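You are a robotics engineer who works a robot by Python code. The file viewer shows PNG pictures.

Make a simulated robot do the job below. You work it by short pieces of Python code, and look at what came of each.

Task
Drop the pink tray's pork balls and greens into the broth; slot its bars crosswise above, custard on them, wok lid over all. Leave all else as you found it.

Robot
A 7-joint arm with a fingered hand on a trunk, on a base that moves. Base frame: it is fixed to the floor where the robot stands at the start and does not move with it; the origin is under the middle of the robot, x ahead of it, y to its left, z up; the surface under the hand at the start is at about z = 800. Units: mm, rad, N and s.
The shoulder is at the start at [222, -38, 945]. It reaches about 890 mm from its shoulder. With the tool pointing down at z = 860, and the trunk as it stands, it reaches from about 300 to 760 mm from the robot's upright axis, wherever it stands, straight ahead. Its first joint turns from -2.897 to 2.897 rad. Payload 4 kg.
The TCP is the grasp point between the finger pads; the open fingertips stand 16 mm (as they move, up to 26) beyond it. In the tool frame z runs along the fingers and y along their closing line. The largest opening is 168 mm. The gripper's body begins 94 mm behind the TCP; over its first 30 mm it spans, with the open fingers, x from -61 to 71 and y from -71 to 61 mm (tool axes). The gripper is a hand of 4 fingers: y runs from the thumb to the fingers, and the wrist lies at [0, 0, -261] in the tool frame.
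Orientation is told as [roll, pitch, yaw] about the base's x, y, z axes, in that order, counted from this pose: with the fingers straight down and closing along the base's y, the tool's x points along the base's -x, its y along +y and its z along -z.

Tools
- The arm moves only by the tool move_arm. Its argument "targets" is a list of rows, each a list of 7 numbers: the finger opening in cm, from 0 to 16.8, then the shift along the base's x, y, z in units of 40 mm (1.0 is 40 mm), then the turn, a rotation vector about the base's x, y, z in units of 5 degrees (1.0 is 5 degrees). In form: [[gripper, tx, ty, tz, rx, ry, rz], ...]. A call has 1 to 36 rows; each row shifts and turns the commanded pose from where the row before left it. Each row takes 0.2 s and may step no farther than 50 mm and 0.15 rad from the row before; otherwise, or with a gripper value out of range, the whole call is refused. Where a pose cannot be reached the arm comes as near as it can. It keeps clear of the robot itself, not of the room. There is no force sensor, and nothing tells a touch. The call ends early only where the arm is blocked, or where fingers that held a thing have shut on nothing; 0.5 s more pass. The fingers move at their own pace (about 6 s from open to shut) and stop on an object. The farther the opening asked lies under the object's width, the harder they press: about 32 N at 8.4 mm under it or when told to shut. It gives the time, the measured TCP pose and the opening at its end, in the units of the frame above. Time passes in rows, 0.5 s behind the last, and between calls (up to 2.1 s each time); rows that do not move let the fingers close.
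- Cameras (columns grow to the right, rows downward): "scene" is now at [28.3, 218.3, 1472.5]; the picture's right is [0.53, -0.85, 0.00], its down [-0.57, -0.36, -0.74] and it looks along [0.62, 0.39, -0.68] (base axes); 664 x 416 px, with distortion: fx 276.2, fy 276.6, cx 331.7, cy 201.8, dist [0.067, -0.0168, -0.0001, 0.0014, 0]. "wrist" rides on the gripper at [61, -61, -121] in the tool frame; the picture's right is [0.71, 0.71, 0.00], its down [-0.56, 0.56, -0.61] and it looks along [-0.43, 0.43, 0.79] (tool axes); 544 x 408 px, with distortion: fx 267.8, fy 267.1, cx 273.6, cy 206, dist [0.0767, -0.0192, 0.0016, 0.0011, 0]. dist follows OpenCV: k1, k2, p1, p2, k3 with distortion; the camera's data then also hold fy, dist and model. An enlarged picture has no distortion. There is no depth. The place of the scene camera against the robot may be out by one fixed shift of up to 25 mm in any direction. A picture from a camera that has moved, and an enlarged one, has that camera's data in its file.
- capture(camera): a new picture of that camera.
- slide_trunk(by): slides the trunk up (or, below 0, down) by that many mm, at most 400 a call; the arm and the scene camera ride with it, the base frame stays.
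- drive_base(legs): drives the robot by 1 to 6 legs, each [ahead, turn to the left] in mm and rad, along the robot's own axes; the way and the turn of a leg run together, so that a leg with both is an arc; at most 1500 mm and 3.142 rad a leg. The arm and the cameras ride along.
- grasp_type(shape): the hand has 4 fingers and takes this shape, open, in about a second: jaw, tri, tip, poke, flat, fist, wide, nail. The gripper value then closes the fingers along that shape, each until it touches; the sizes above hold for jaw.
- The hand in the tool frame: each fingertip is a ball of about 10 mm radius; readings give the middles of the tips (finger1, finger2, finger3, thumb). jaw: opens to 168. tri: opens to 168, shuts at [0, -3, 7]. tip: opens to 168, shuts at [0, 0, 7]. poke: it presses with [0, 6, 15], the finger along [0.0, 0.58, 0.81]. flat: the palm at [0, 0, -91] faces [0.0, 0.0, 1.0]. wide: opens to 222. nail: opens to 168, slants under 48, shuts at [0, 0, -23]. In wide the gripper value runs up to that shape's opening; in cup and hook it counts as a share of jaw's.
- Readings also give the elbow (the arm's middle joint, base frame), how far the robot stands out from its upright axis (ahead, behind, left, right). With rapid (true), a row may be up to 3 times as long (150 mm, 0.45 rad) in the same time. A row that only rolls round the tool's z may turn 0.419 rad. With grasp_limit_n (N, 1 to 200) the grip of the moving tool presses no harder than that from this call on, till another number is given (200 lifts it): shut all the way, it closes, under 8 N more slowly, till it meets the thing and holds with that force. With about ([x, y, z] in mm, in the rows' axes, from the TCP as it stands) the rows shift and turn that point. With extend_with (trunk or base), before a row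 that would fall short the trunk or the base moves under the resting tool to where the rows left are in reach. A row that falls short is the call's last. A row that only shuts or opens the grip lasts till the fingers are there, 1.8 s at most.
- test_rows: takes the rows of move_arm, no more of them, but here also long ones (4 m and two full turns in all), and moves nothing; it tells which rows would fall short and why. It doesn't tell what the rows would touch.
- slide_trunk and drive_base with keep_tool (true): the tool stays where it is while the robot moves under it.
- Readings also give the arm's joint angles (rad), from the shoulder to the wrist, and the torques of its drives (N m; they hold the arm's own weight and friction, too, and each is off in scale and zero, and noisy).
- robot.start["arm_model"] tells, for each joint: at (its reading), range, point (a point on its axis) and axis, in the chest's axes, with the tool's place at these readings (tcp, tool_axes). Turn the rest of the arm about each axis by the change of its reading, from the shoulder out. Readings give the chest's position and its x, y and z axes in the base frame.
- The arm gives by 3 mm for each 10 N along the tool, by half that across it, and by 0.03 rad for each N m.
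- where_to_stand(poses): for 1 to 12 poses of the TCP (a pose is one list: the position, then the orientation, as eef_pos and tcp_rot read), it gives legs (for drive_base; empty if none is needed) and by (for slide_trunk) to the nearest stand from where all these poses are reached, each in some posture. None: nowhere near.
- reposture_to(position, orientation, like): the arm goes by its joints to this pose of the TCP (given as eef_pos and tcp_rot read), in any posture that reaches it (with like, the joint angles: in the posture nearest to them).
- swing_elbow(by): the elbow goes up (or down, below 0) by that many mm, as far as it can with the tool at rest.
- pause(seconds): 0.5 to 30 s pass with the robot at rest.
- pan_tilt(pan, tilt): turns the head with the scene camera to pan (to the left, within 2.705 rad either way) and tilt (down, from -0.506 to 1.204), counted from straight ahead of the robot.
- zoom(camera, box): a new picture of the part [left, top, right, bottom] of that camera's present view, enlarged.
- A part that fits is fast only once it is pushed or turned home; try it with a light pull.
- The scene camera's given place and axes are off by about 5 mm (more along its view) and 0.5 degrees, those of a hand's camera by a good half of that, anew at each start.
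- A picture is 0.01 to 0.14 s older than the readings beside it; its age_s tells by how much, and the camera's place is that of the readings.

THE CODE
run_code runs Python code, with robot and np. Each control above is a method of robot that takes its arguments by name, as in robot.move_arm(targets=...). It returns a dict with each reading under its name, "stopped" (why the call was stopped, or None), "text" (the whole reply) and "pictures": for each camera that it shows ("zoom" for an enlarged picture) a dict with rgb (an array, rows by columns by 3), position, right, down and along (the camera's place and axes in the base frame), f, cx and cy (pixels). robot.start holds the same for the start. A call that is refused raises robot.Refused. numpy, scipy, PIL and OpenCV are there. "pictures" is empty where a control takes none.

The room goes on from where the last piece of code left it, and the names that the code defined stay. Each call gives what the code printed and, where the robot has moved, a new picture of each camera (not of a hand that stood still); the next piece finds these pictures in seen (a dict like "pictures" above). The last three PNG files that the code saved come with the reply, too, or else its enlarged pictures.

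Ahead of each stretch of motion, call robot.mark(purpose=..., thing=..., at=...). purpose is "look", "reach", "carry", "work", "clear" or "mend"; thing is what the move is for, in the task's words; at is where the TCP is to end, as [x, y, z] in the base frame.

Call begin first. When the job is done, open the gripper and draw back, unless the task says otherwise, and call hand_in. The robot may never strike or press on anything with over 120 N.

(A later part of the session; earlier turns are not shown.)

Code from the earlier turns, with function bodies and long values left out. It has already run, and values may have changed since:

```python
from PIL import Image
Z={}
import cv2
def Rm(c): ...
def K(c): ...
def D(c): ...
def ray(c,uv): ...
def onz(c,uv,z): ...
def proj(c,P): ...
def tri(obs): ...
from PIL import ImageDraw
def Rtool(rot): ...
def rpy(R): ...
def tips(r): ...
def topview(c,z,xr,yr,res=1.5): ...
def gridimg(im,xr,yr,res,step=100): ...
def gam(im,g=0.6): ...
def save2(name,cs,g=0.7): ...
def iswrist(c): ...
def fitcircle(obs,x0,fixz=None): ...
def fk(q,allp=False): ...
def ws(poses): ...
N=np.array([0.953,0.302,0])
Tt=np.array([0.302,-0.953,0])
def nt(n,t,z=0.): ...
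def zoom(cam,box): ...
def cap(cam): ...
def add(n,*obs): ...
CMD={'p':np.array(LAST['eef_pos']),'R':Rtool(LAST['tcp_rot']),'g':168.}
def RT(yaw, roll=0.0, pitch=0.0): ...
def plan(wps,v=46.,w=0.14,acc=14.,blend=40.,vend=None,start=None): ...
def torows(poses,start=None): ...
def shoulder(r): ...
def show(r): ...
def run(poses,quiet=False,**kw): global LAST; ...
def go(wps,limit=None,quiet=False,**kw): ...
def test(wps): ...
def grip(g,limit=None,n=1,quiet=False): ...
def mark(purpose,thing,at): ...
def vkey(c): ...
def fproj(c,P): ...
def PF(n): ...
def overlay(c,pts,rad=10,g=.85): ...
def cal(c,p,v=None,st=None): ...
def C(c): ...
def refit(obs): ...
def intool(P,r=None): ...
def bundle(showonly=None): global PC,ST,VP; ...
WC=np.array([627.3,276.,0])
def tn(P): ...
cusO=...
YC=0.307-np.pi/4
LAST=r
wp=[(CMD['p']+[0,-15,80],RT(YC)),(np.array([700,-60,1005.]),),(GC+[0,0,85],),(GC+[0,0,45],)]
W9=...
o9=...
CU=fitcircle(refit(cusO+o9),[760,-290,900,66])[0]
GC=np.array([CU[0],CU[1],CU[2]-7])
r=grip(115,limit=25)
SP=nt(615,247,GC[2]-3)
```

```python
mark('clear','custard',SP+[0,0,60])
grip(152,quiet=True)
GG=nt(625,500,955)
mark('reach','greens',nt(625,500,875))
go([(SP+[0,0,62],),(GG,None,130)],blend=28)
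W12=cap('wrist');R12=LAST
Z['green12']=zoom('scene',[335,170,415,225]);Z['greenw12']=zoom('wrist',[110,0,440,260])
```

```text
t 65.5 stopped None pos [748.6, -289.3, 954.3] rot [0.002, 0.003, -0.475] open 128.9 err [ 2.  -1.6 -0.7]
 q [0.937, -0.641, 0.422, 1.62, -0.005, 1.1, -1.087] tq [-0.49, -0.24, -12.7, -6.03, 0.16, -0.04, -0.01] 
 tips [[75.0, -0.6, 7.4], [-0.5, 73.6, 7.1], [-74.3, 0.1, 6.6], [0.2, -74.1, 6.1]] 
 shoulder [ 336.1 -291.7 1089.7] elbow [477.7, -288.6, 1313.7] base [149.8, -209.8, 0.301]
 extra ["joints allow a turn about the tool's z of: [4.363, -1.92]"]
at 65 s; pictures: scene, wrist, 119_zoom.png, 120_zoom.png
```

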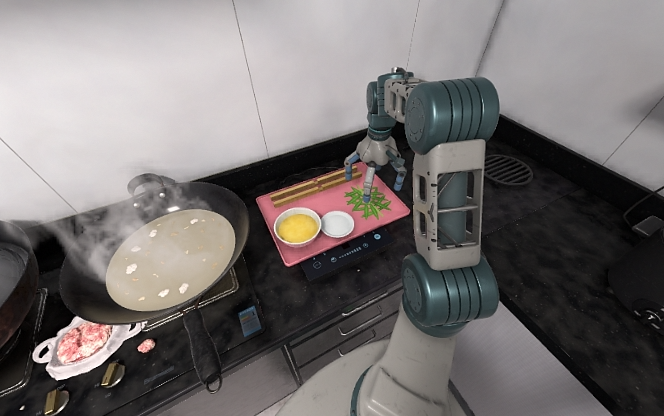

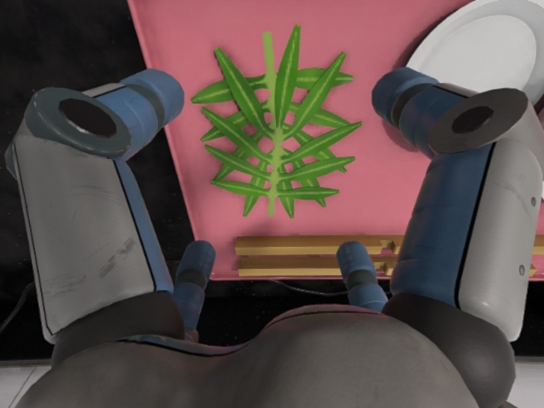

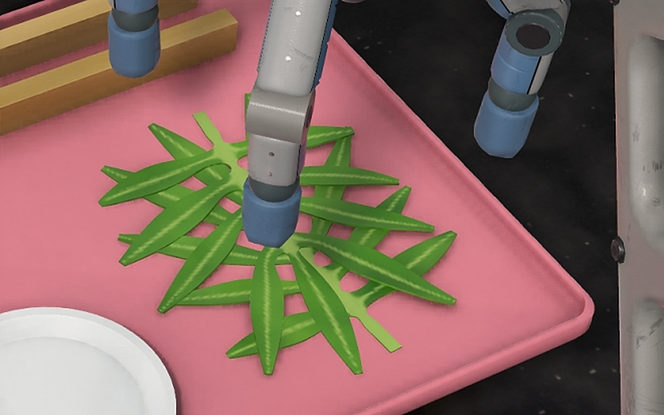

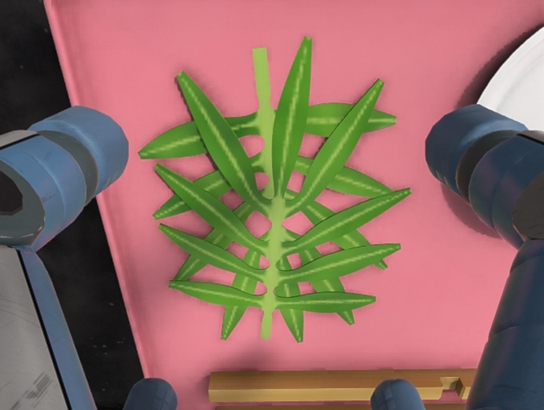

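```python
def ntview(c,z,nr,tr,res=0.3,step=20,g=.85):
    c=C(c);ns=np.arange(nr[1],nr[0],-res);ts=np.arange(tr[0],tr[1],res)
    A,B=np.meshgrid(ns,ts,indexing='ij');P=A.reshape(-1,1)*N+B.reshape(-1,1)*Tt+[0,0,z]
    Q=(P-c['position'])@Rm(c).T;x=Q[:,0]/Q[:,2];y=Q[:,1]/Q[:,2];r2=x*x+y*y;k=D(c);f=1+k[0]*r2+k[1]*r2*r2
    u=(x*f+2*k[2]*x*y+k[3]*(r2+2*x*x))*c['f']+c['cx'];v=(y*f+k[2]*(r2+2*y*y)+2*k[3]*x*y)*c.get('fy',c['f'])+c['cy']
    im=cv2.remap(gam(c['rgb'],g),u.reshape(A.shape).astype(np.float32),v.reshape(A.shape).astype(np.float32),cv2.INTER_CUBIC)
    I=Image.fromarray(im);d=ImageDraw.Draw(I)
    for n in np.arange(np.ceil(nr[0]/step)*step,nr[1],step):
        vv=(nr[1]-n)/res;d.text((2,vv),str(int(n)),fill=(0,0,255))
        for t in np.arange(np.ceil(tr[0]/step)*step,tr[1],step):
            uu=(t-tr[0])/res;d.line([uu-2,vv,uu+2,vv],fill=(0,0,255));d.line([uu,vv-2,uu,vv+2],fill=(0,0,255));d.text((uu,2),str(int(t)),fill=(0,0,255))
    return np.array(I)
Image.fromarray(np.hstack([ntview(Z['greenw12'],857.5,(530,770),(405,600)),ntview(Z['green12'],857.5,(530,770),(405,600))])).save('a.png')
save2('b.png',[zoom('wrist',[230,60,330,140]),zoom('scene',[362,198,396,220])],1)
for a,b in [((268,374),(380,82)),((359,373),(308,38)),((454,302),(180,75)),((396,349),(259,48)),((453,234),(139,154)),((229,354),(395,120)),((200,113),(265,339)),((152,125),(300,342)),((101,202),(375,299))]:
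    P,e=tri([(C(Z['green12']),a),(C(Z['greenw12']),b)]);print(tn(P),e)
```

```text
[569.3 455.3 854.9] [0.2 0.2]
[552.7 488.8 855.2] [0.2 0.2]
[566.4 544.9 857.1] [0.2 0.2]
[556.5 509.6 855.4] [0. 0.]
[601.6 569.9 854. ] [0.3 0.3]
[585.1 446.  856.1] [0.1 0.1]
[717.5 508.2 857.3] [0.7 0.7]
[721.1 485.  856.3] [0.5 0.5]
[687.  440.3 856.5] [0.1 0.1]
at 65 s; pictures: a.png, b.png
```

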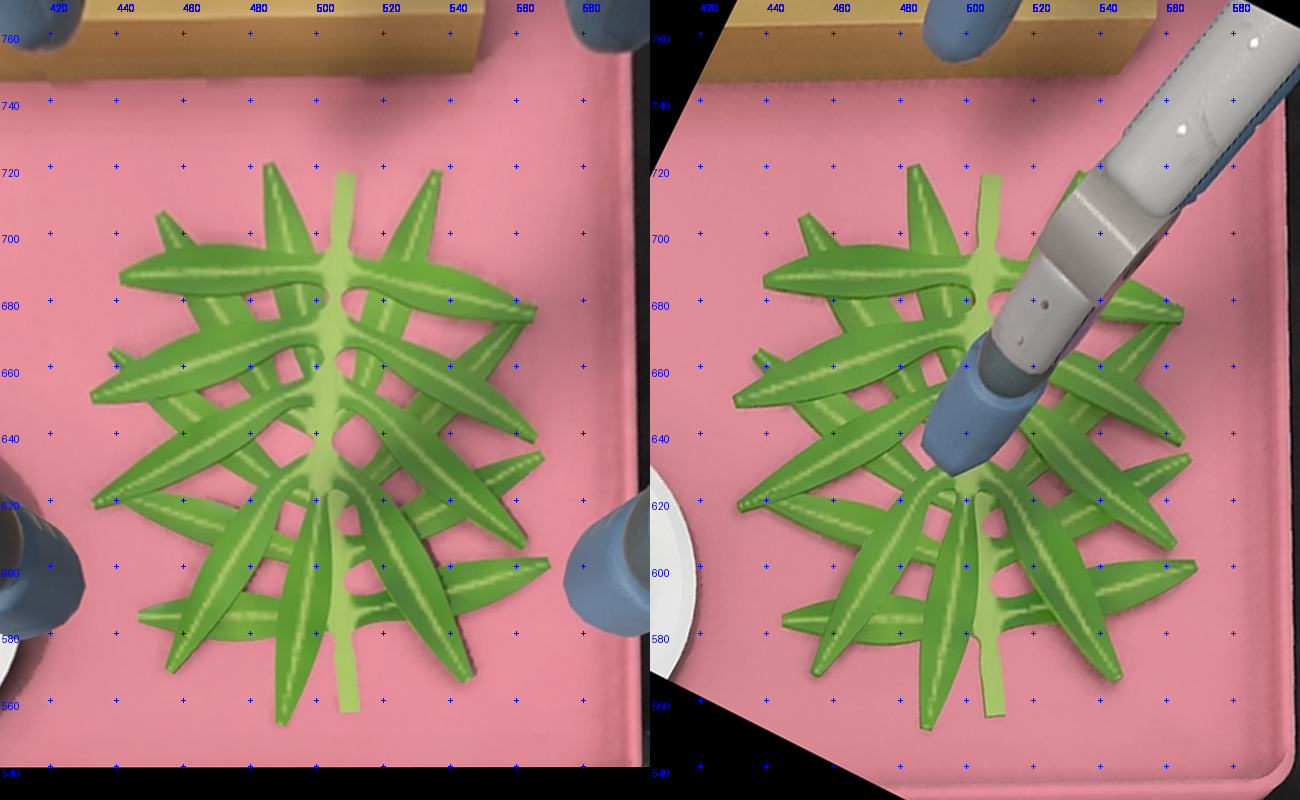

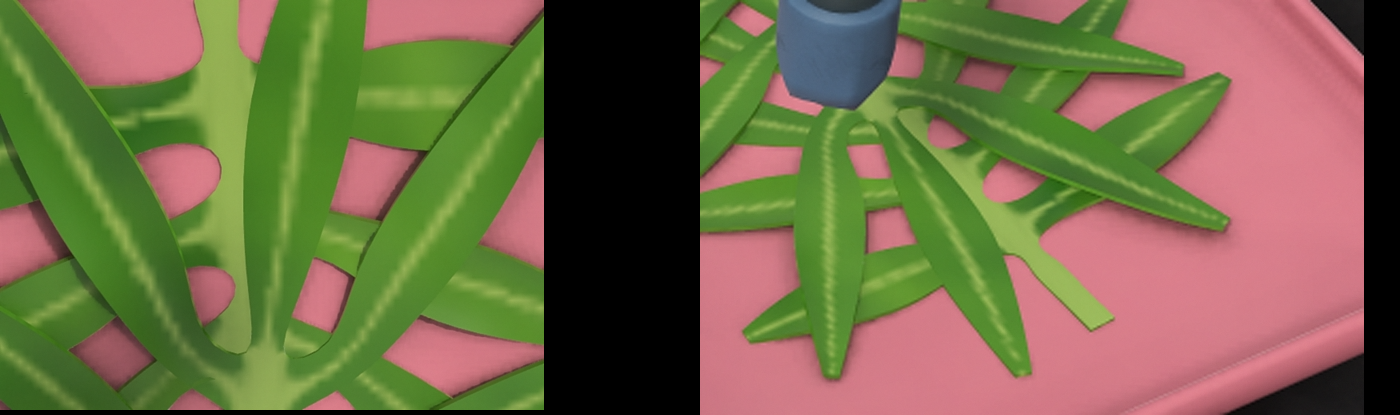

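```python
GG=nt(620.5,500,870.5)
mark('reach','greens',GG)
r=robot.grasp_type(shape='tip');LAST=r;CMD['g']=168.
ps=plan([(GG+[0,0,30],RT(-1.346),58),(GG,)],v=26,w=0.08,acc=9,vend=3.5,blend=15)
print(len(ps))
run(ps,grasp_limit_n=25)
W13=cap('wrist');R13=LAST
Z['green13']=zoom('scene',[325,165,425,235]);Z['greenw13']=zoom('wrist',[160,70,410,290])
```

```text
17
t 70.3 stopped None pos [743.8, -291.4, 874.1] rot [-0.001, 0.0, -1.343] open 59.3 err [ 1.5 -2.3  3.6]
 q [0.887, -0.574, 0.532, 1.759, 0.002, 0.852, -0.241] tq [-0.1, 0.2, -9.36, -3.28, 0.06, -0.27, 0.03] 
 tips [[124.7, -0.4, -13.6], [0.2, 37.6, 6.3], [-123.7, 0.5, -13.3], [0.4, -38.1, 6.4]] 
 shoulder [ 340.2 -284.8 1089.7] elbow [505.9, -284.8, 1297.9] base [149.8, -209.8, 0.301]
 extra ["joints allow a turn about the tool's z of: [3.491, -2.793]"]
at 70 s; pictures: scene, wrist, 127_zoom.png, 128_zoom.png
```

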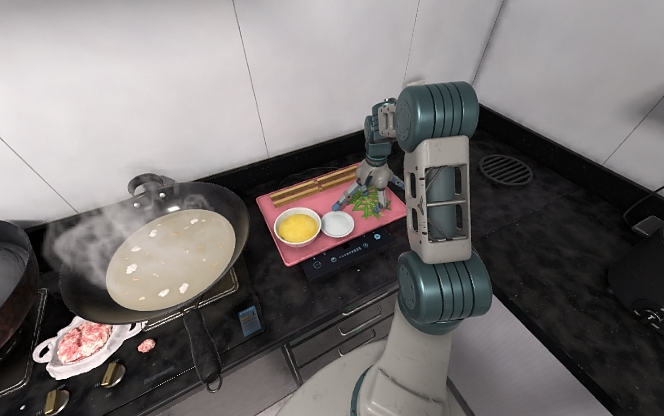

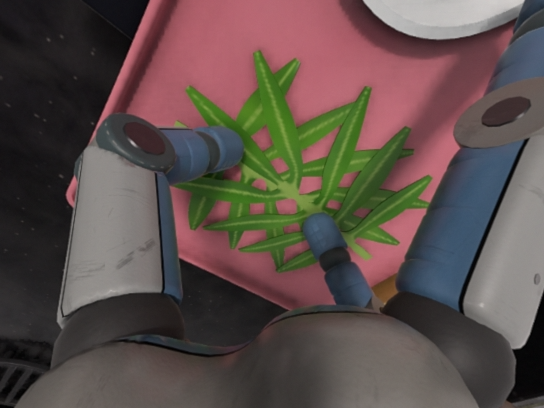

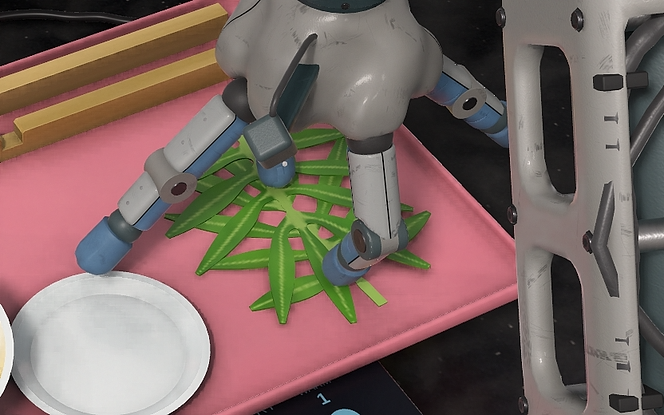

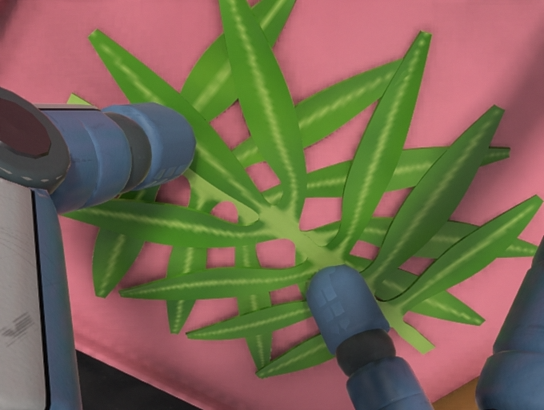

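```python
mark('reach','greens',GG)
r=run([(GG+[0,0,0.8],CMD['R'],0),(GG+[0,0,0.8],CMD['R'],0),(GG+[0,0,0.8],CMD['R'],0)],grasp_limit_n=20)
Z['green14']=zoom('scene',[325,165,425,235]);Z['greenw14']=zoom('wrist',[190,100,370,260])
```

```text
t 73.6 stopped None pos [743.1, -290.0, 872.8] rot [-0.001, 0.006, -1.342] open 17.2 err [ 0.8 -0.9  1.5]
 q [0.888, -0.574, 0.534, 1.765, -0.007, 0.845, -0.239] tq [0.78, 1.11, -11.95, -5.42, 0.4, -0.01, 0.06] 
 tips [[109.8, 0.1, -0.4], [0.2, 17.5, 1.0], [-104.7, 0.0, 2.0], [-0.1, 0.1, 2.6]] 
 shoulder [ 340.5 -285.  1089.6] elbow [503.6, -287.7, 1297.2] base [149.8, -209.8, 0.301]
 extra ["joints allow a turn about the tool's z of: [3.491, -2.793]"]
at 74 s; pictures: scene, wrist, 131_zoom.png, 132_zoom.png
```

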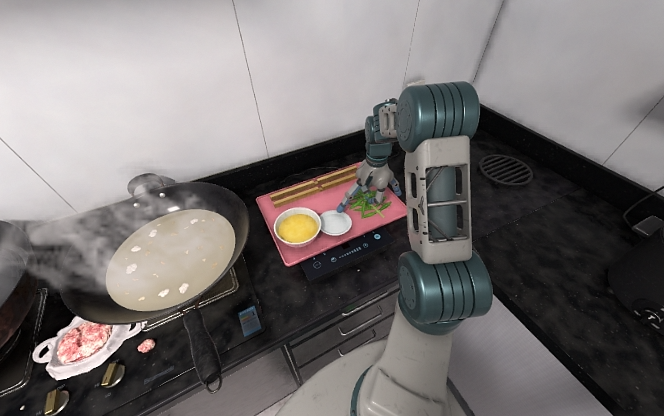

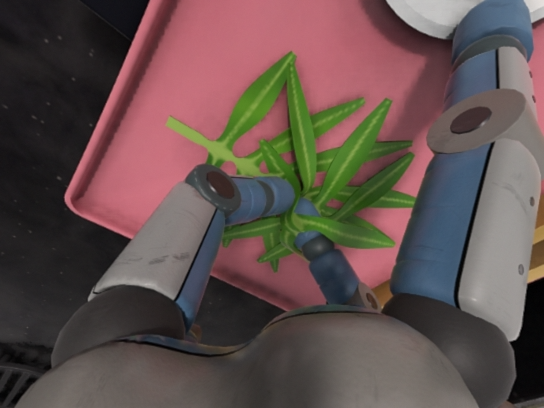

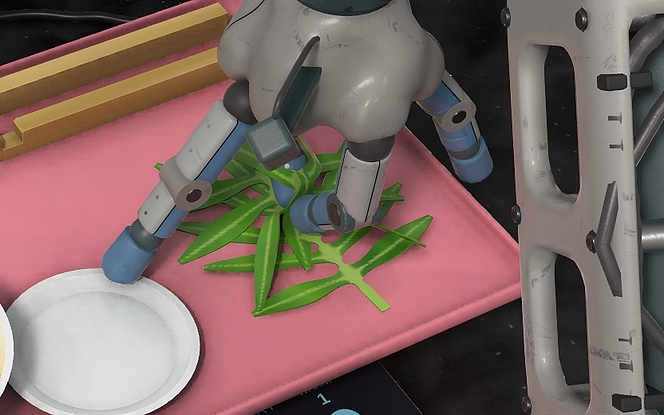

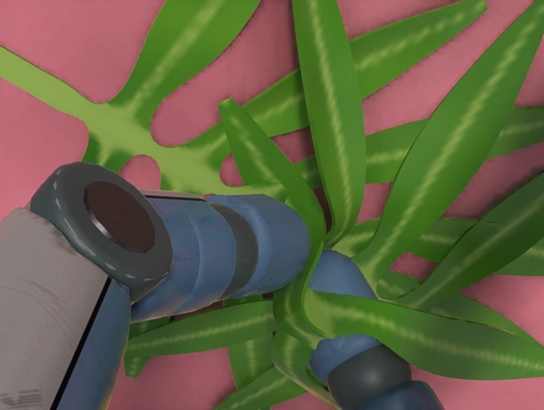

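```python
DG=WC+[0,0,950]
mark('carry','greens',DG)
go([(CMD['p']+[0,0,90],),(nt(625,470,1020),)],v=35,acc=9,vend=14,blend=40)
Z['green15']=zoom('scene',[305,125,445,235])
```

```text
t 76.5 stopped None pos [737.9, -260.7, 1020.7] rot [0.0, -0.002, -1.344] open 10.2 err [ 0.3 -1.5  0.7]
 q [0.84, -0.588, 0.284, 1.583, 0.003, 1.274, -0.183] tq [-0.59, 0.67, -10.96, -6.79, -0.04, 0.15, 0.07] 
 tips [[96.8, 0.1, 4.8], [-0.3, 19.0, 3.7], [-96.9, -0.1, 5.1], [0.3, 1.8, 3.4]] 
 shoulder [ 345.1 -278.4 1089.9] elbow [453.1, -273.3, 1331.8] base [149.8, -209.8, 0.301]
 extra ["joints allow a turn about the tool's z of: [3.316, -2.793]"]
at 77 s; pictures: scene, wrist, 135_zoom.png
```

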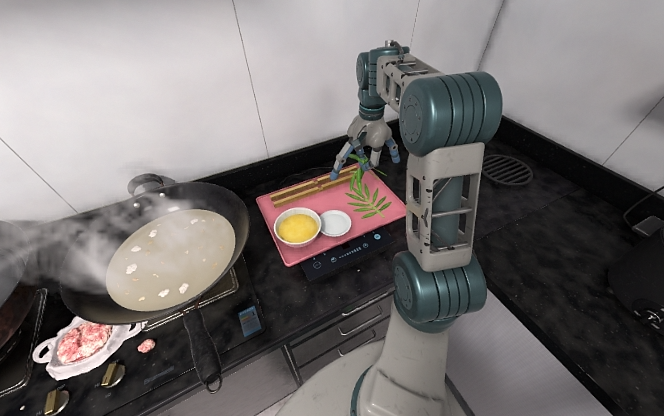

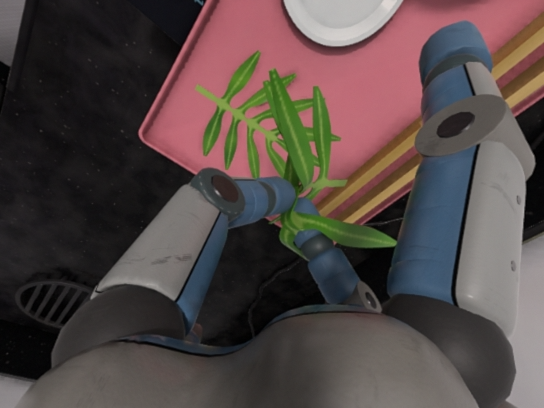

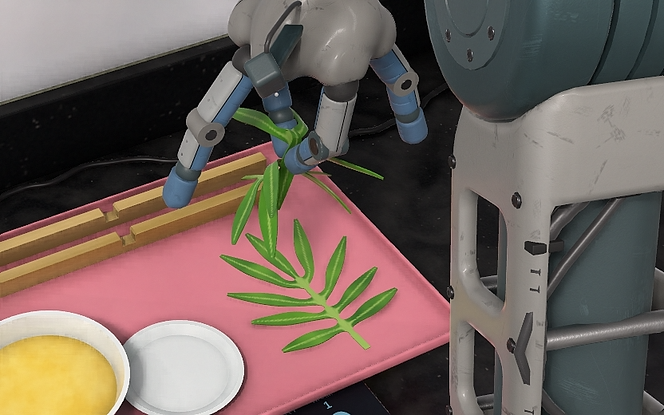

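```python
W15=cap('wrist')
DG=WC+[-8,5,938]
wp=[(nt(630,250,1055),),(DG+[0,-25,120],RT(-1.1)),(DG,)]
if test(wp):
    mark('carry','greens',DG)
    go(wp,blend=50,v=44,acc=12,vend=10)
    Z['green16']=zoom('scene',[335,170,415,225])
    mark('clear','greens',DG+[0,0,70])
    grip(62)
    Z['wok16']=zoom('scene',[90,170,260,320])
```

```text
every row is in reach
fingertips at the last pose, as now bent (base frame): [[576.0, 366.0, 933.0], [637.0, 288.0, 935.0], [664.0, 193.0, 934.0], [621.0, 281.0, 936.0]]
t 83.1 stopped None pos [620.7, 279.2, 938.2] rot [0.001, -0.003, -1.097] open 10.1 err [ 1.4 -1.8  0.2]
 q [-0.042, -0.677, 0.77, 1.114, 0.01, 1.26, 0.532] tq [-0.19, 0.31, -16.32, -6.25, -0.09, -0.07, 0.05] 
 tips [[96.8, 0.1, 4.8], [-0.3, 19.0, 3.7], [-96.9, -0.1, 5.1], [0.3, 1.8, 3.4]] 
 shoulder [ 359.2 -137.2 1089.8] elbow [470.0, 41.5, 1255.3] base [149.8, -209.8, 0.301]
 extra ["joints allow a turn about the tool's z of: [2.618, -3.491]"]
t 84.6 stopped None pos [620.7, 279.2, 938.6] rot [0.001, -0.003, -1.097] open 62.7 err [ 1.4 -1.8  0.6]
 q [-0.04, -0.677, 0.77, 1.114, 0.01, 1.26, 0.534] tq [-0.21, 0.28, -15.55, -6.41, 0.02, 0.04, 0.03] 
 tips [[124.1, -0.4, -12.3], [0.3, 41.0, 5.9], [-123.9, -0.1, -12.1], [-0.1, -40.8, 6.6]] 
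 shoulder [ 359.2 -137.4 1089.8] elbow [470.0, 41.5, 1255.3] base [149.8, -209.8, 0.301]
 extra ["joints allow a turn about the tool's z of: [2.618, -3.491]"]
at 85 s; pictures: scene, wrist, 140_zoom.png, 142_zoom.png
```

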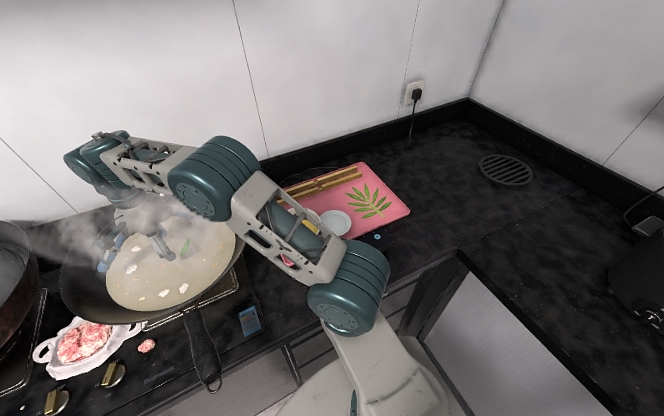

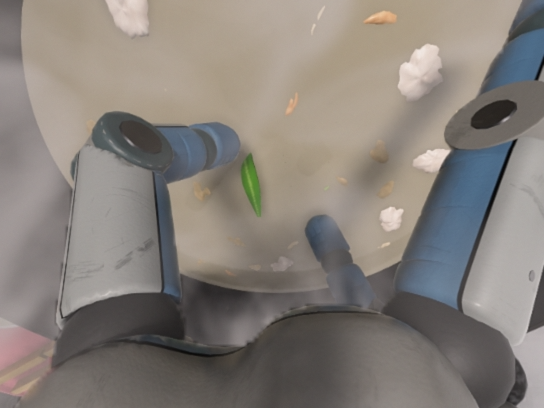

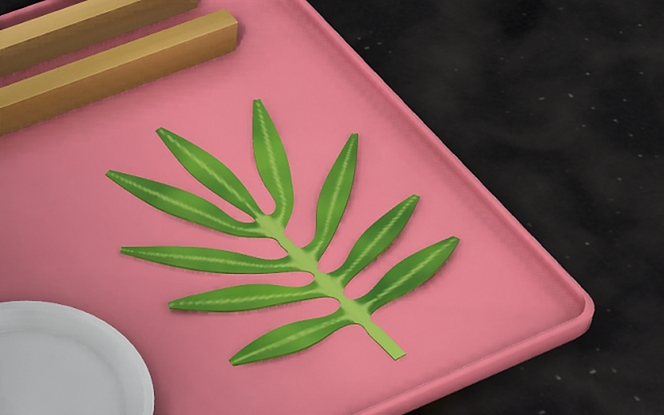

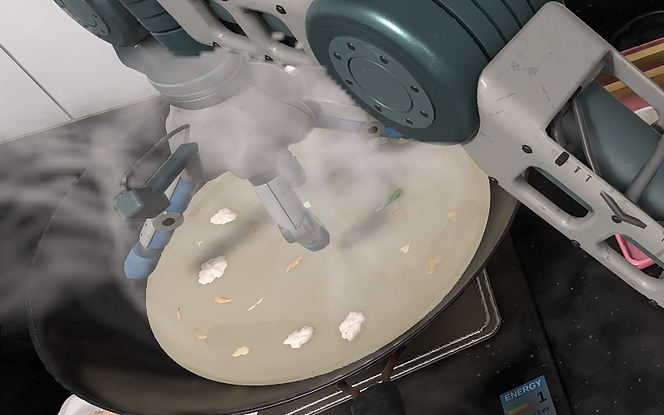

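```python
print([tn(onz(C(Z['green16']),uv,856)) for uv in [(268,226),(302,259),(331,286),(356,312),(400,356)]])
Z['sau16']=zoom('scene',[312,205,364,242])
Image.fromarray(np.hstack([ntview(Z['green16'],856,(530,770),(405,600),.4),ntview(Z['sau16'],866,(500,740),(280,440),.4)])).save('a.png')
save2('b.png',[cap('wrist')],1)
```

```text
[array([641.2, 498.9, 856. ]), array([617.5, 501.7, 856. ]), array([598.4, 504.3, 856. ]), array([581. , 505.7, 856. ]), array([552.2, 508.6, 856. ])]
at 86 s; pictures: a.png, b.png
```

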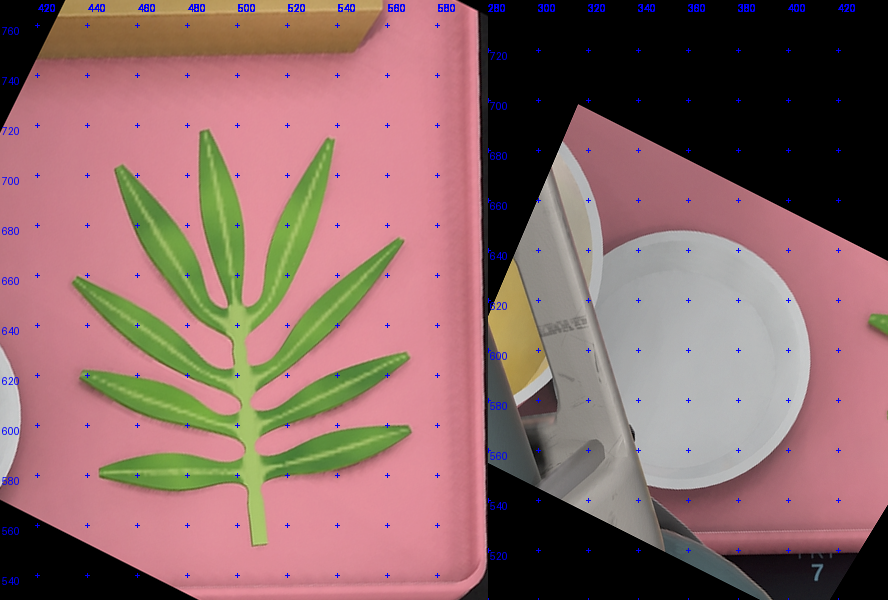

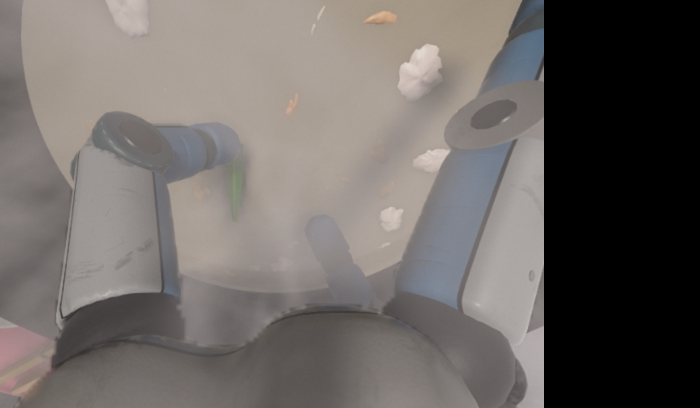

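```python
GG=nt(612.3,502,870.8)
RG=RT(-1.154,0,0.05)
wp=[(CMD['p']+[0,-20,80],None,47),(nt(630,220,1010),RT(-1.154)),(GG+[0,0,70],RG),(GG,)]
if test(wp):
    mark('reach','greens',GG)
    go(wp,blend=50,vend=6)
    Z['greenw17']=zoom('wrist',[160,70,410,290]);Z['wok17']=zoom('scene',[40,170,280,330])
```

```text
every row is in reach
fingertips at the last pose, as now bent (base frame): [[685.0, -182.0, 891.0], [773.0, -278.0, 865.0], [786.0, -409.0, 877.0], [698.0, -311.0, 864.0]]
t 90.8 stopped None pos [735.5, -294.5, 874.3] rot [0.0, 0.044, -1.15] open 48.0 err [ 0.4 -1.   3.5]
 q [0.977, -0.648, 0.555, 1.728, -0.063, 0.878, -0.403] tq [-0.57, 0.42, -10.11, -4.1, 0.21, -0.17, -0.04] 
 tips [[123.8, 0.7, -13.1], [0.6, 33.2, 5.5], [-123.8, -0.3, -13.0], [0.1, -32.5, 5.3]] 
 shoulder [ 331.1 -295.8 1090.6] elbow [498.8, -303.5, 1294.2] base [149.9, -209.8, 0.301]
 extra ["joints allow a turn about the tool's z of: [3.665, -2.618]"]
at 91 s; pictures: scene, wrist, 148_zoom.png, 149_zoom.png
```

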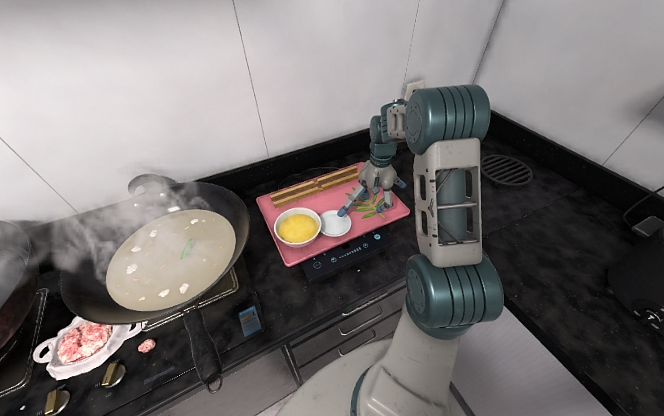

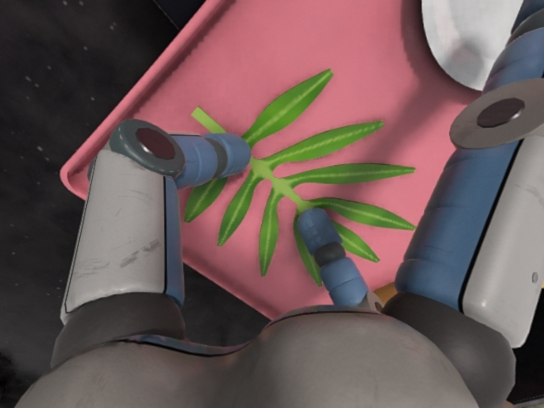

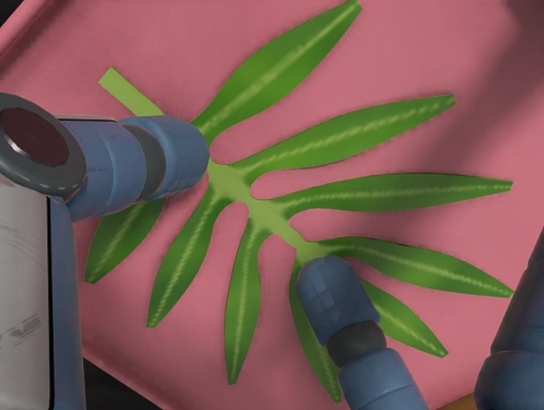

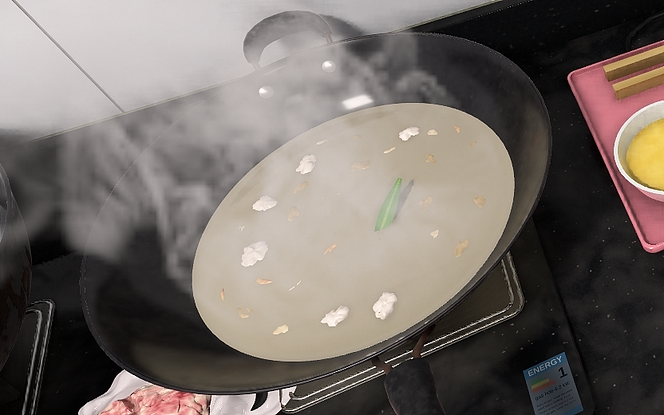

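```python
W17=cap('wrist');R17=LAST
r=run([(GG+[0,0,0.8],CMD['R'],0),(GG+[0,0,0.8],CMD['R'],0)],grasp_limit_n=20)
DG=WC+[-25,25,936]
mark('carry','greens',DG)
go([(CMD['p']+[0,0,90],),(nt(620,470,1020),RT(-1.154))],v=35,acc=9,vend=14,blend=40)
Z['green18']=zoom('scene',[305,125,445,235])
```

```text
t 93.5 stopped None pos [732.3, -297.1, 876.7] rot [-0.011, 0.049, -1.158] open 0.1 err [-2.8 -3.6  5.1]
 q [0.977, -0.642, 0.552, 1.724, -0.063, 0.897, -0.401] tq [-2.76, -1.01, -9.6, -5.67, -0.8, -2.26, -0.05] 
 tips [[123.8, 0.7, -13.1], [-0.4, 4.8, 7.6], [-123.8, -0.3, -13.0], [-0.3, -10.6, 10.1]] 
 shoulder [ 331.  -297.1 1090. ] elbow [500.2, -303.4, 1295.2] base [149.8, -209.8, 0.301]
 extra ["joints allow a turn about the tool's z of: [3.665, -2.618]"]
t 95.9 stopped None pos [734.1, -263.2, 1021.7] rot [0.0, 0.002, -1.154] open 0.1 err [ 1.3 -2.5  1.7]
 q [0.873, -0.623, 0.283, 1.588, -0.005, 1.272, -0.365] tq [-0.45, 0.45, -10.92, -6.73, -0.07, 0.1, 0.04] 
 tips [[112.4, -0.1, -3.4], [-0.2, 7.8, 5.9], [-112.0, -0.5, -4.0], [0.2, -8.0, 6.5]] 
 shoulder [ 342.5 -282.7 1089.5] elbow [450.7, -279.3, 1333.1] base [149.8, -209.8, 0.301]
 extra ["joints allow a turn about the tool's z of: [3.665, -2.618]"]
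at 96 s; pictures: scene, wrist, 154_zoom.png
```

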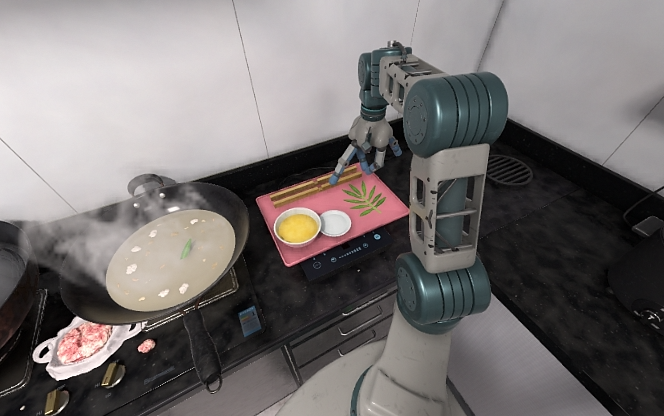

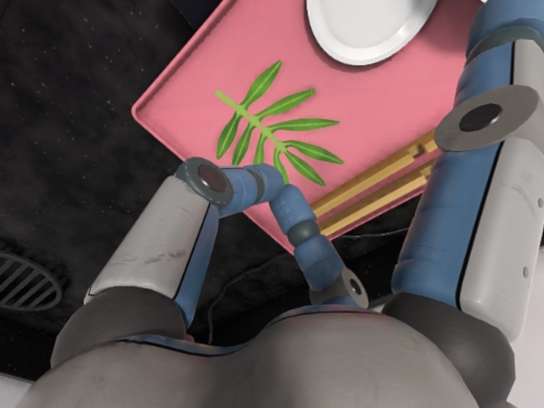

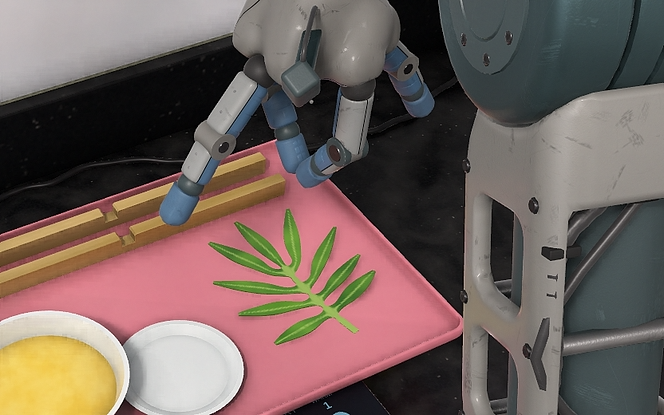

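```python
W18=cap('wrist');R18=LAST
Z['green18b']=zoom('scene',[335,170,415,225]);Z['greenw18']=zoom('wrist',[120,20,380,230]);Z['tray18']=zoom('scene',[250,160,370,285])
save2('a.png',[Z['green16'],Z['green18b']],1);save2('b.png',[Z['tray2'],Z['tray18']],1)
Image.fromarray(np.hstack([ntview(Z['green18b'],856,(530,770),(405,600),.35),ntview(Z['greenw18'],856,(530,770),(405,600),.35)])).save('c.png')
```

```text
at 96 s; pictures: a.png, b.png, c.png
```

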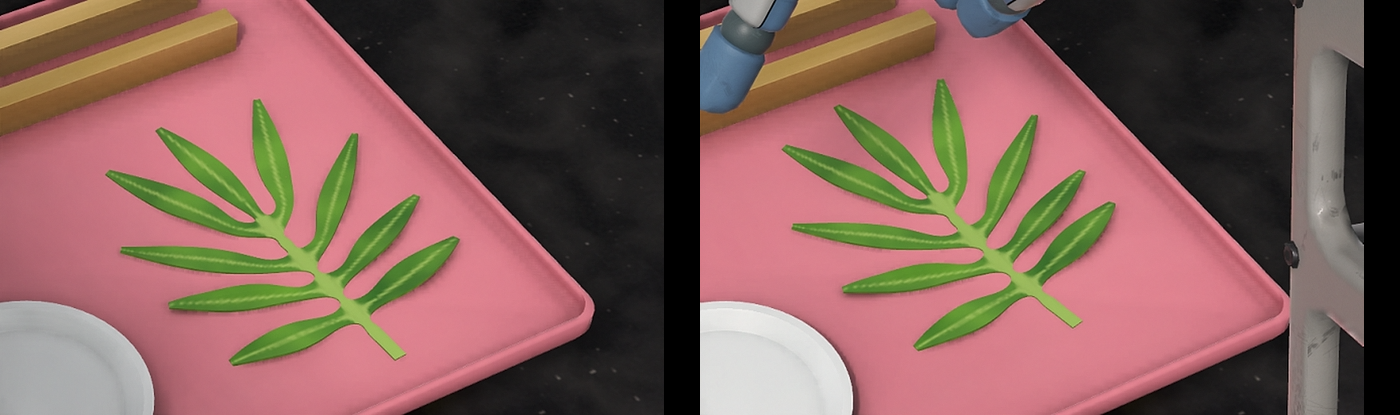

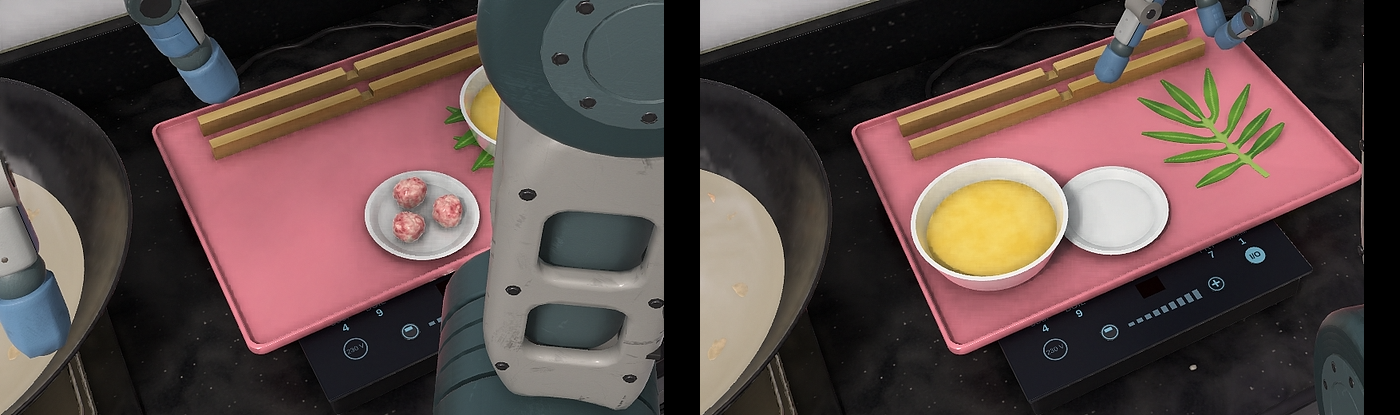

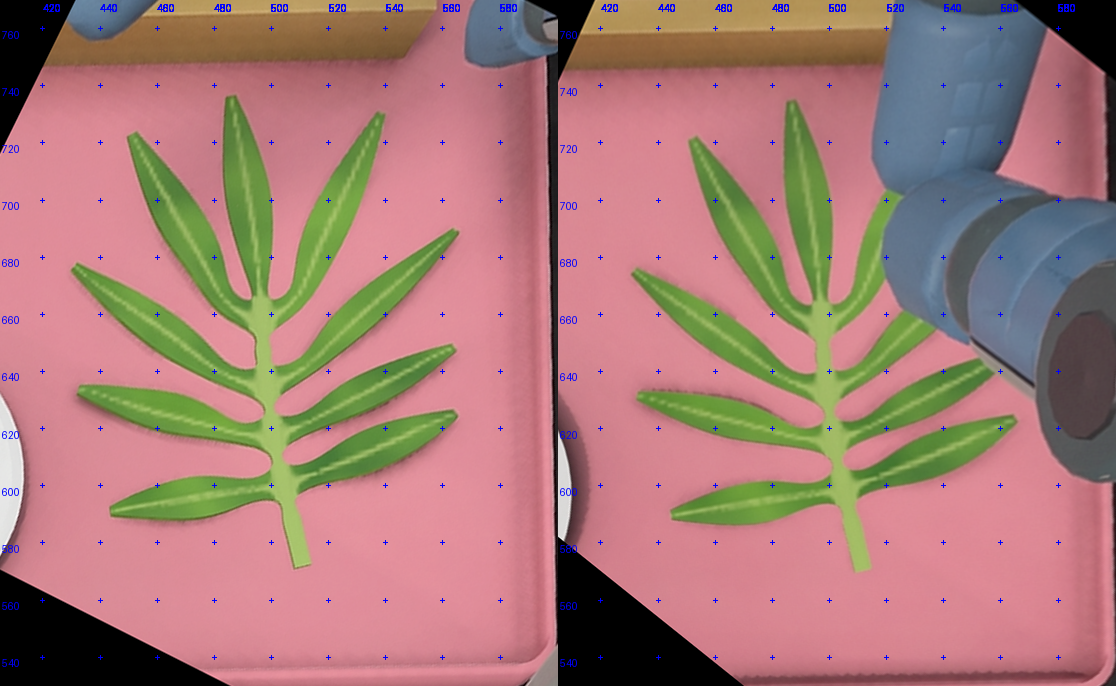

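```python
GG=nt(637.5,499.3,870.3)
mark('mend','greens',GG)
r=robot.grasp_type(shape='jaw');LAST=r;CMD['g']=168.
ps=plan([(GG+[0,0,50],RT(-1.12),97),(GG,)],v=30,w=0.08,acc=10,vend=3.5,blend=25)
print(len(ps))
run(ps,grasp_limit_n=20)
W19=cap('wrist');R19=LAST
print([tn(p) for p in tips(LAST)])
Z['green19']=zoom('scene',[335,170,415,225])
```

```text
11
t 99.2 stopped None pos [757.7, -284.8, 872.9] rot [0.002, 0.001, -1.124] open 97.3 err [-0.6 -1.5  2.6]
 q [0.892, -0.592, 0.581, 1.684, -0.002, 0.876, -0.445] tq [-0.69, 0.72, -10.98, -5.04, 0.1, -0.39, -0.03] 
 tips [[58.8, 0.2, 7.3], [0.4, 57.9, 7.0], [-57.9, -0.2, 7.8], [0.2, -58.8, 7.0]] 
 shoulder [ 339.2 -286.1 1090.2] elbow [513.8, -283.1, 1290.4] base [149.8, -209.8, 0.301]
 extra ["joints allow a turn about the tool's z of: [3.665, -2.618]"]
[array([628.1, 442. , 865.7]), array([693.4, 491.8, 866. ]), array([644. , 557.6, 865. ]), array([577.9, 508.2, 865.8])]
at 99 s; pictures: scene, wrist, 163_zoom.png
```

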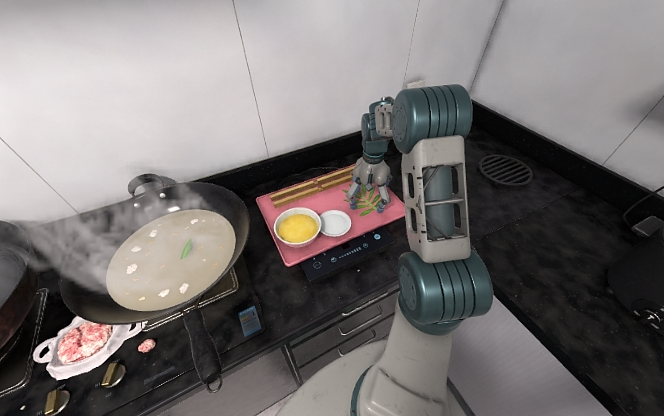

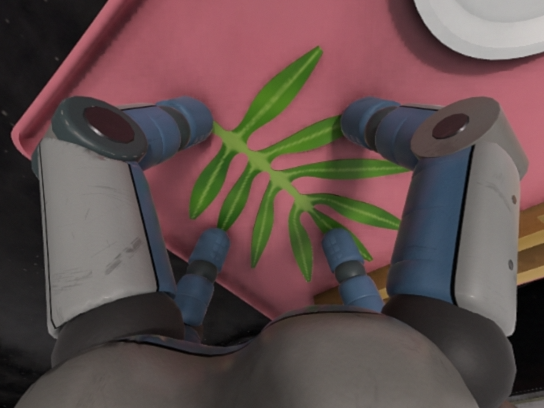

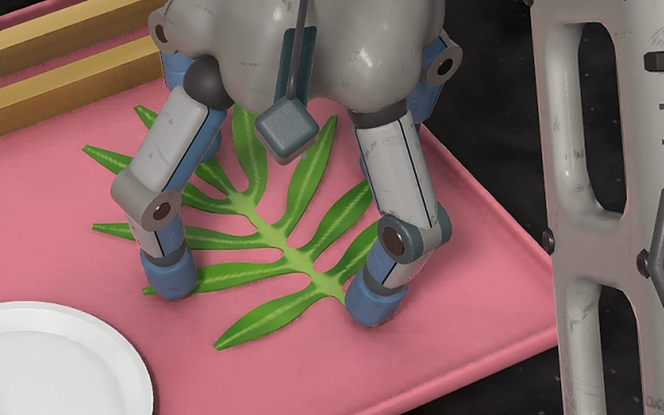

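```python
grip(58,limit=20)
Z['green20']=zoom('scene',[335,170,415,225]);Z['greenw20']=zoom('wrist',[150,60,410,290])
```

```text
t 101.3 stopped None pos [758.1, -285.3, 871.1] rot [0.002, 0.001, -1.124] open 46.2 err [-0.2 -2.   0.8]
 q [0.892, -0.592, 0.585, 1.686, -0.002, 0.869, -0.445] tq [-0.39, 0.31, -12.78, -5.28, 0.17, 0.07, 0.03] 
 tips [[26.9, 0.1, 1.2], [-0.1, 20.6, 1.4], [-25.5, -0.2, 2.3], [0.0, -24.9, 3.1]] 
 shoulder [ 341.8 -285.4 1090.4] elbow [514.3, -286.6, 1287.9] base [149.9, -209.8, 0.301]
 extra ["joints allow a turn about the tool's z of: [3.665, -2.618]"]
at 102 s; pictures: scene, wrist, 166_zoom.png, 167_zoom.png
```

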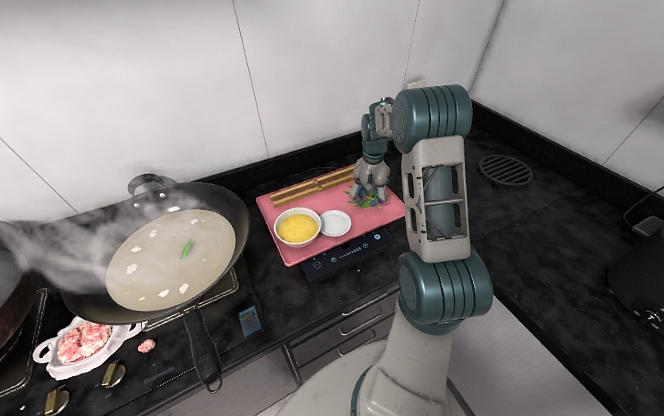

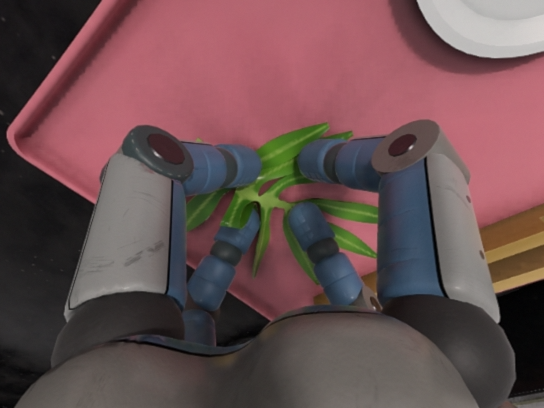

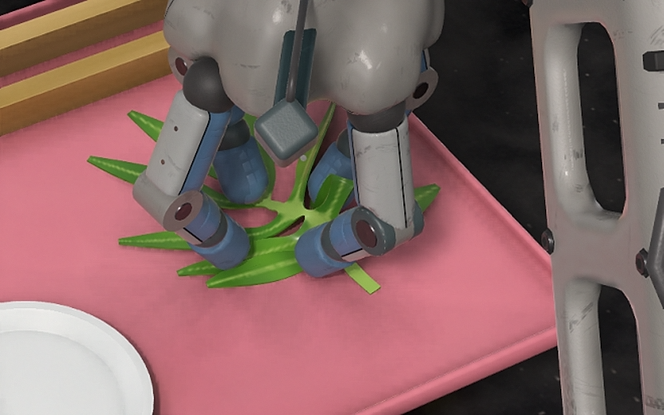

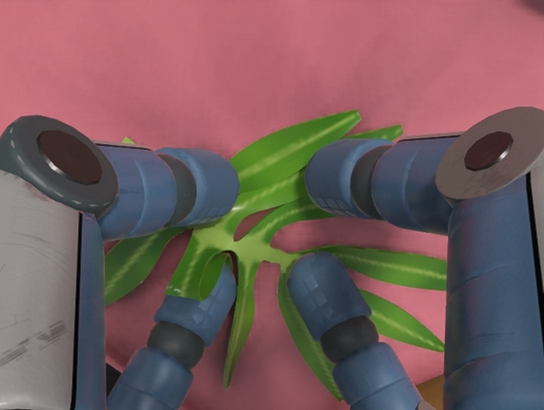

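```python
p=GG+[0,0,-2.0]
r=run([(p,CMD['R'],0),(p,CMD['R'],0),(p,CMD['R'],0)],grasp_limit_n=20)
Z['green21']=zoom('scene',[335,170,415,225]);Z['greenw21']=zoom('wrist',[180,90,380,270])
```

```text
t 102.7 stopped None pos [759.3, -283.8, 869.0] rot [0.002, 0.001, -1.124] open 28.1 err [ 1.  -0.5  0.7]
 q [0.888, -0.592, 0.59, 1.684, -0.002, 0.866, -0.443] tq [0.1, 0.12, -13.39, -5.28, 0.03, 0.06, 0.02] 
 tips [[10.7, -0.5, -2.5], [-0.4, 10.2, -0.3], [-12.4, 0.9, 0.2], [-0.1, -12.7, 0.8]] 
 shoulder [ 342.2 -284.9 1090.5] elbow [516.9, -282.9, 1290.5] base [149.9, -209.8, 0.301]
 extra ["joints allow a turn about the tool's z of: [3.665, -2.618]"]
at 103 s; pictures: scene, wrist, 170_zoom.png, 171_zoom.png
```

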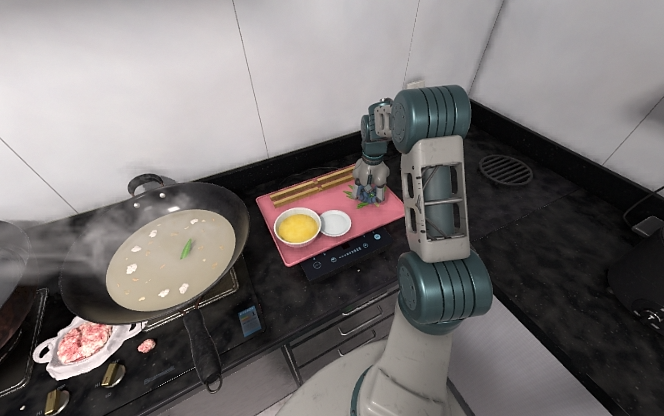

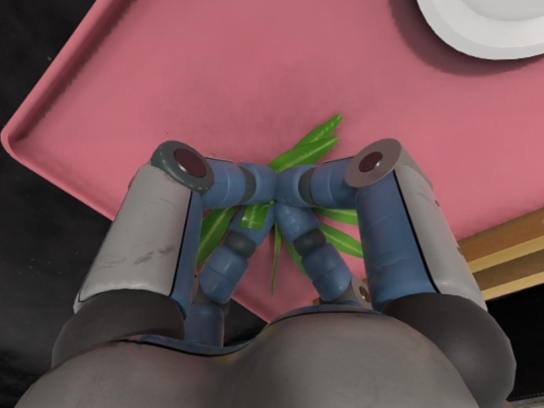

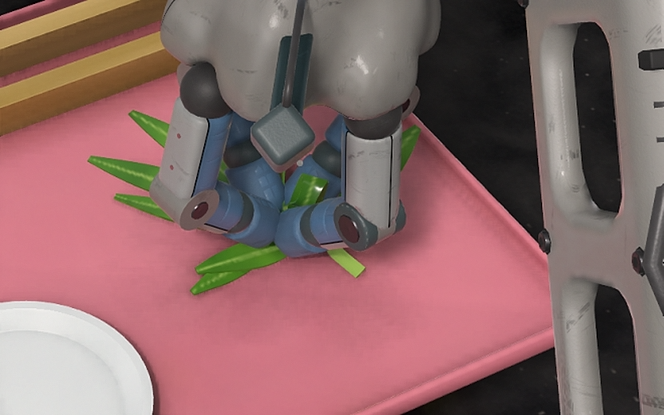

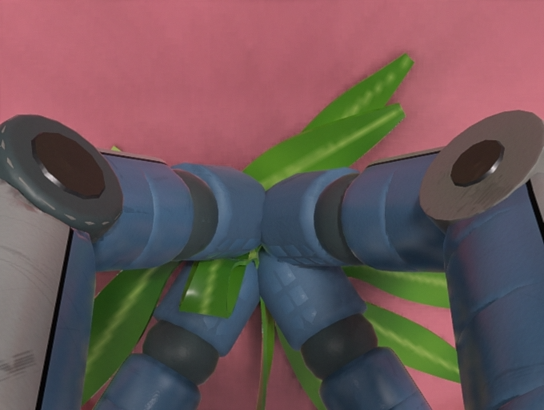

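```python
DG=WC+[-25,25,936]
mark('carry','greens',DG)
go([(CMD['p']+[0,0,90],),(nt(635,475,1020),)],v=30,acc=8,vend=14,blend=40)
Z['green22']=zoom('scene',[305,125,445,235])
```

```text
t 105.1 stopped None pos [748.1, -261.8, 1019.3] rot [0.003, 0.001, -1.124] open 18.4 err [-0.5 -0.9 -0.7]
 q [0.845, -0.588, 0.325, 1.529, -0.003, 1.285, -0.401] tq [-0.32, 0.59, -11.4, -6.82, -0.02, 0.08, 0.04] 
 tips [[10.0, 0.1, 1.1], [-0.5, 8.9, 2.1], [-13.3, 0.2, 2.9], [0.1, -9.7, 3.9]] 
 shoulder [ 346.2 -278.1 1089.6] elbow [465.2, -274.5, 1329.1] base [149.8, -209.8, 0.301]
 extra ["joints allow a turn about the tool's z of: [3.665, -2.618]"]
at 106 s; pictures: scene, wrist, 174_zoom.png
```

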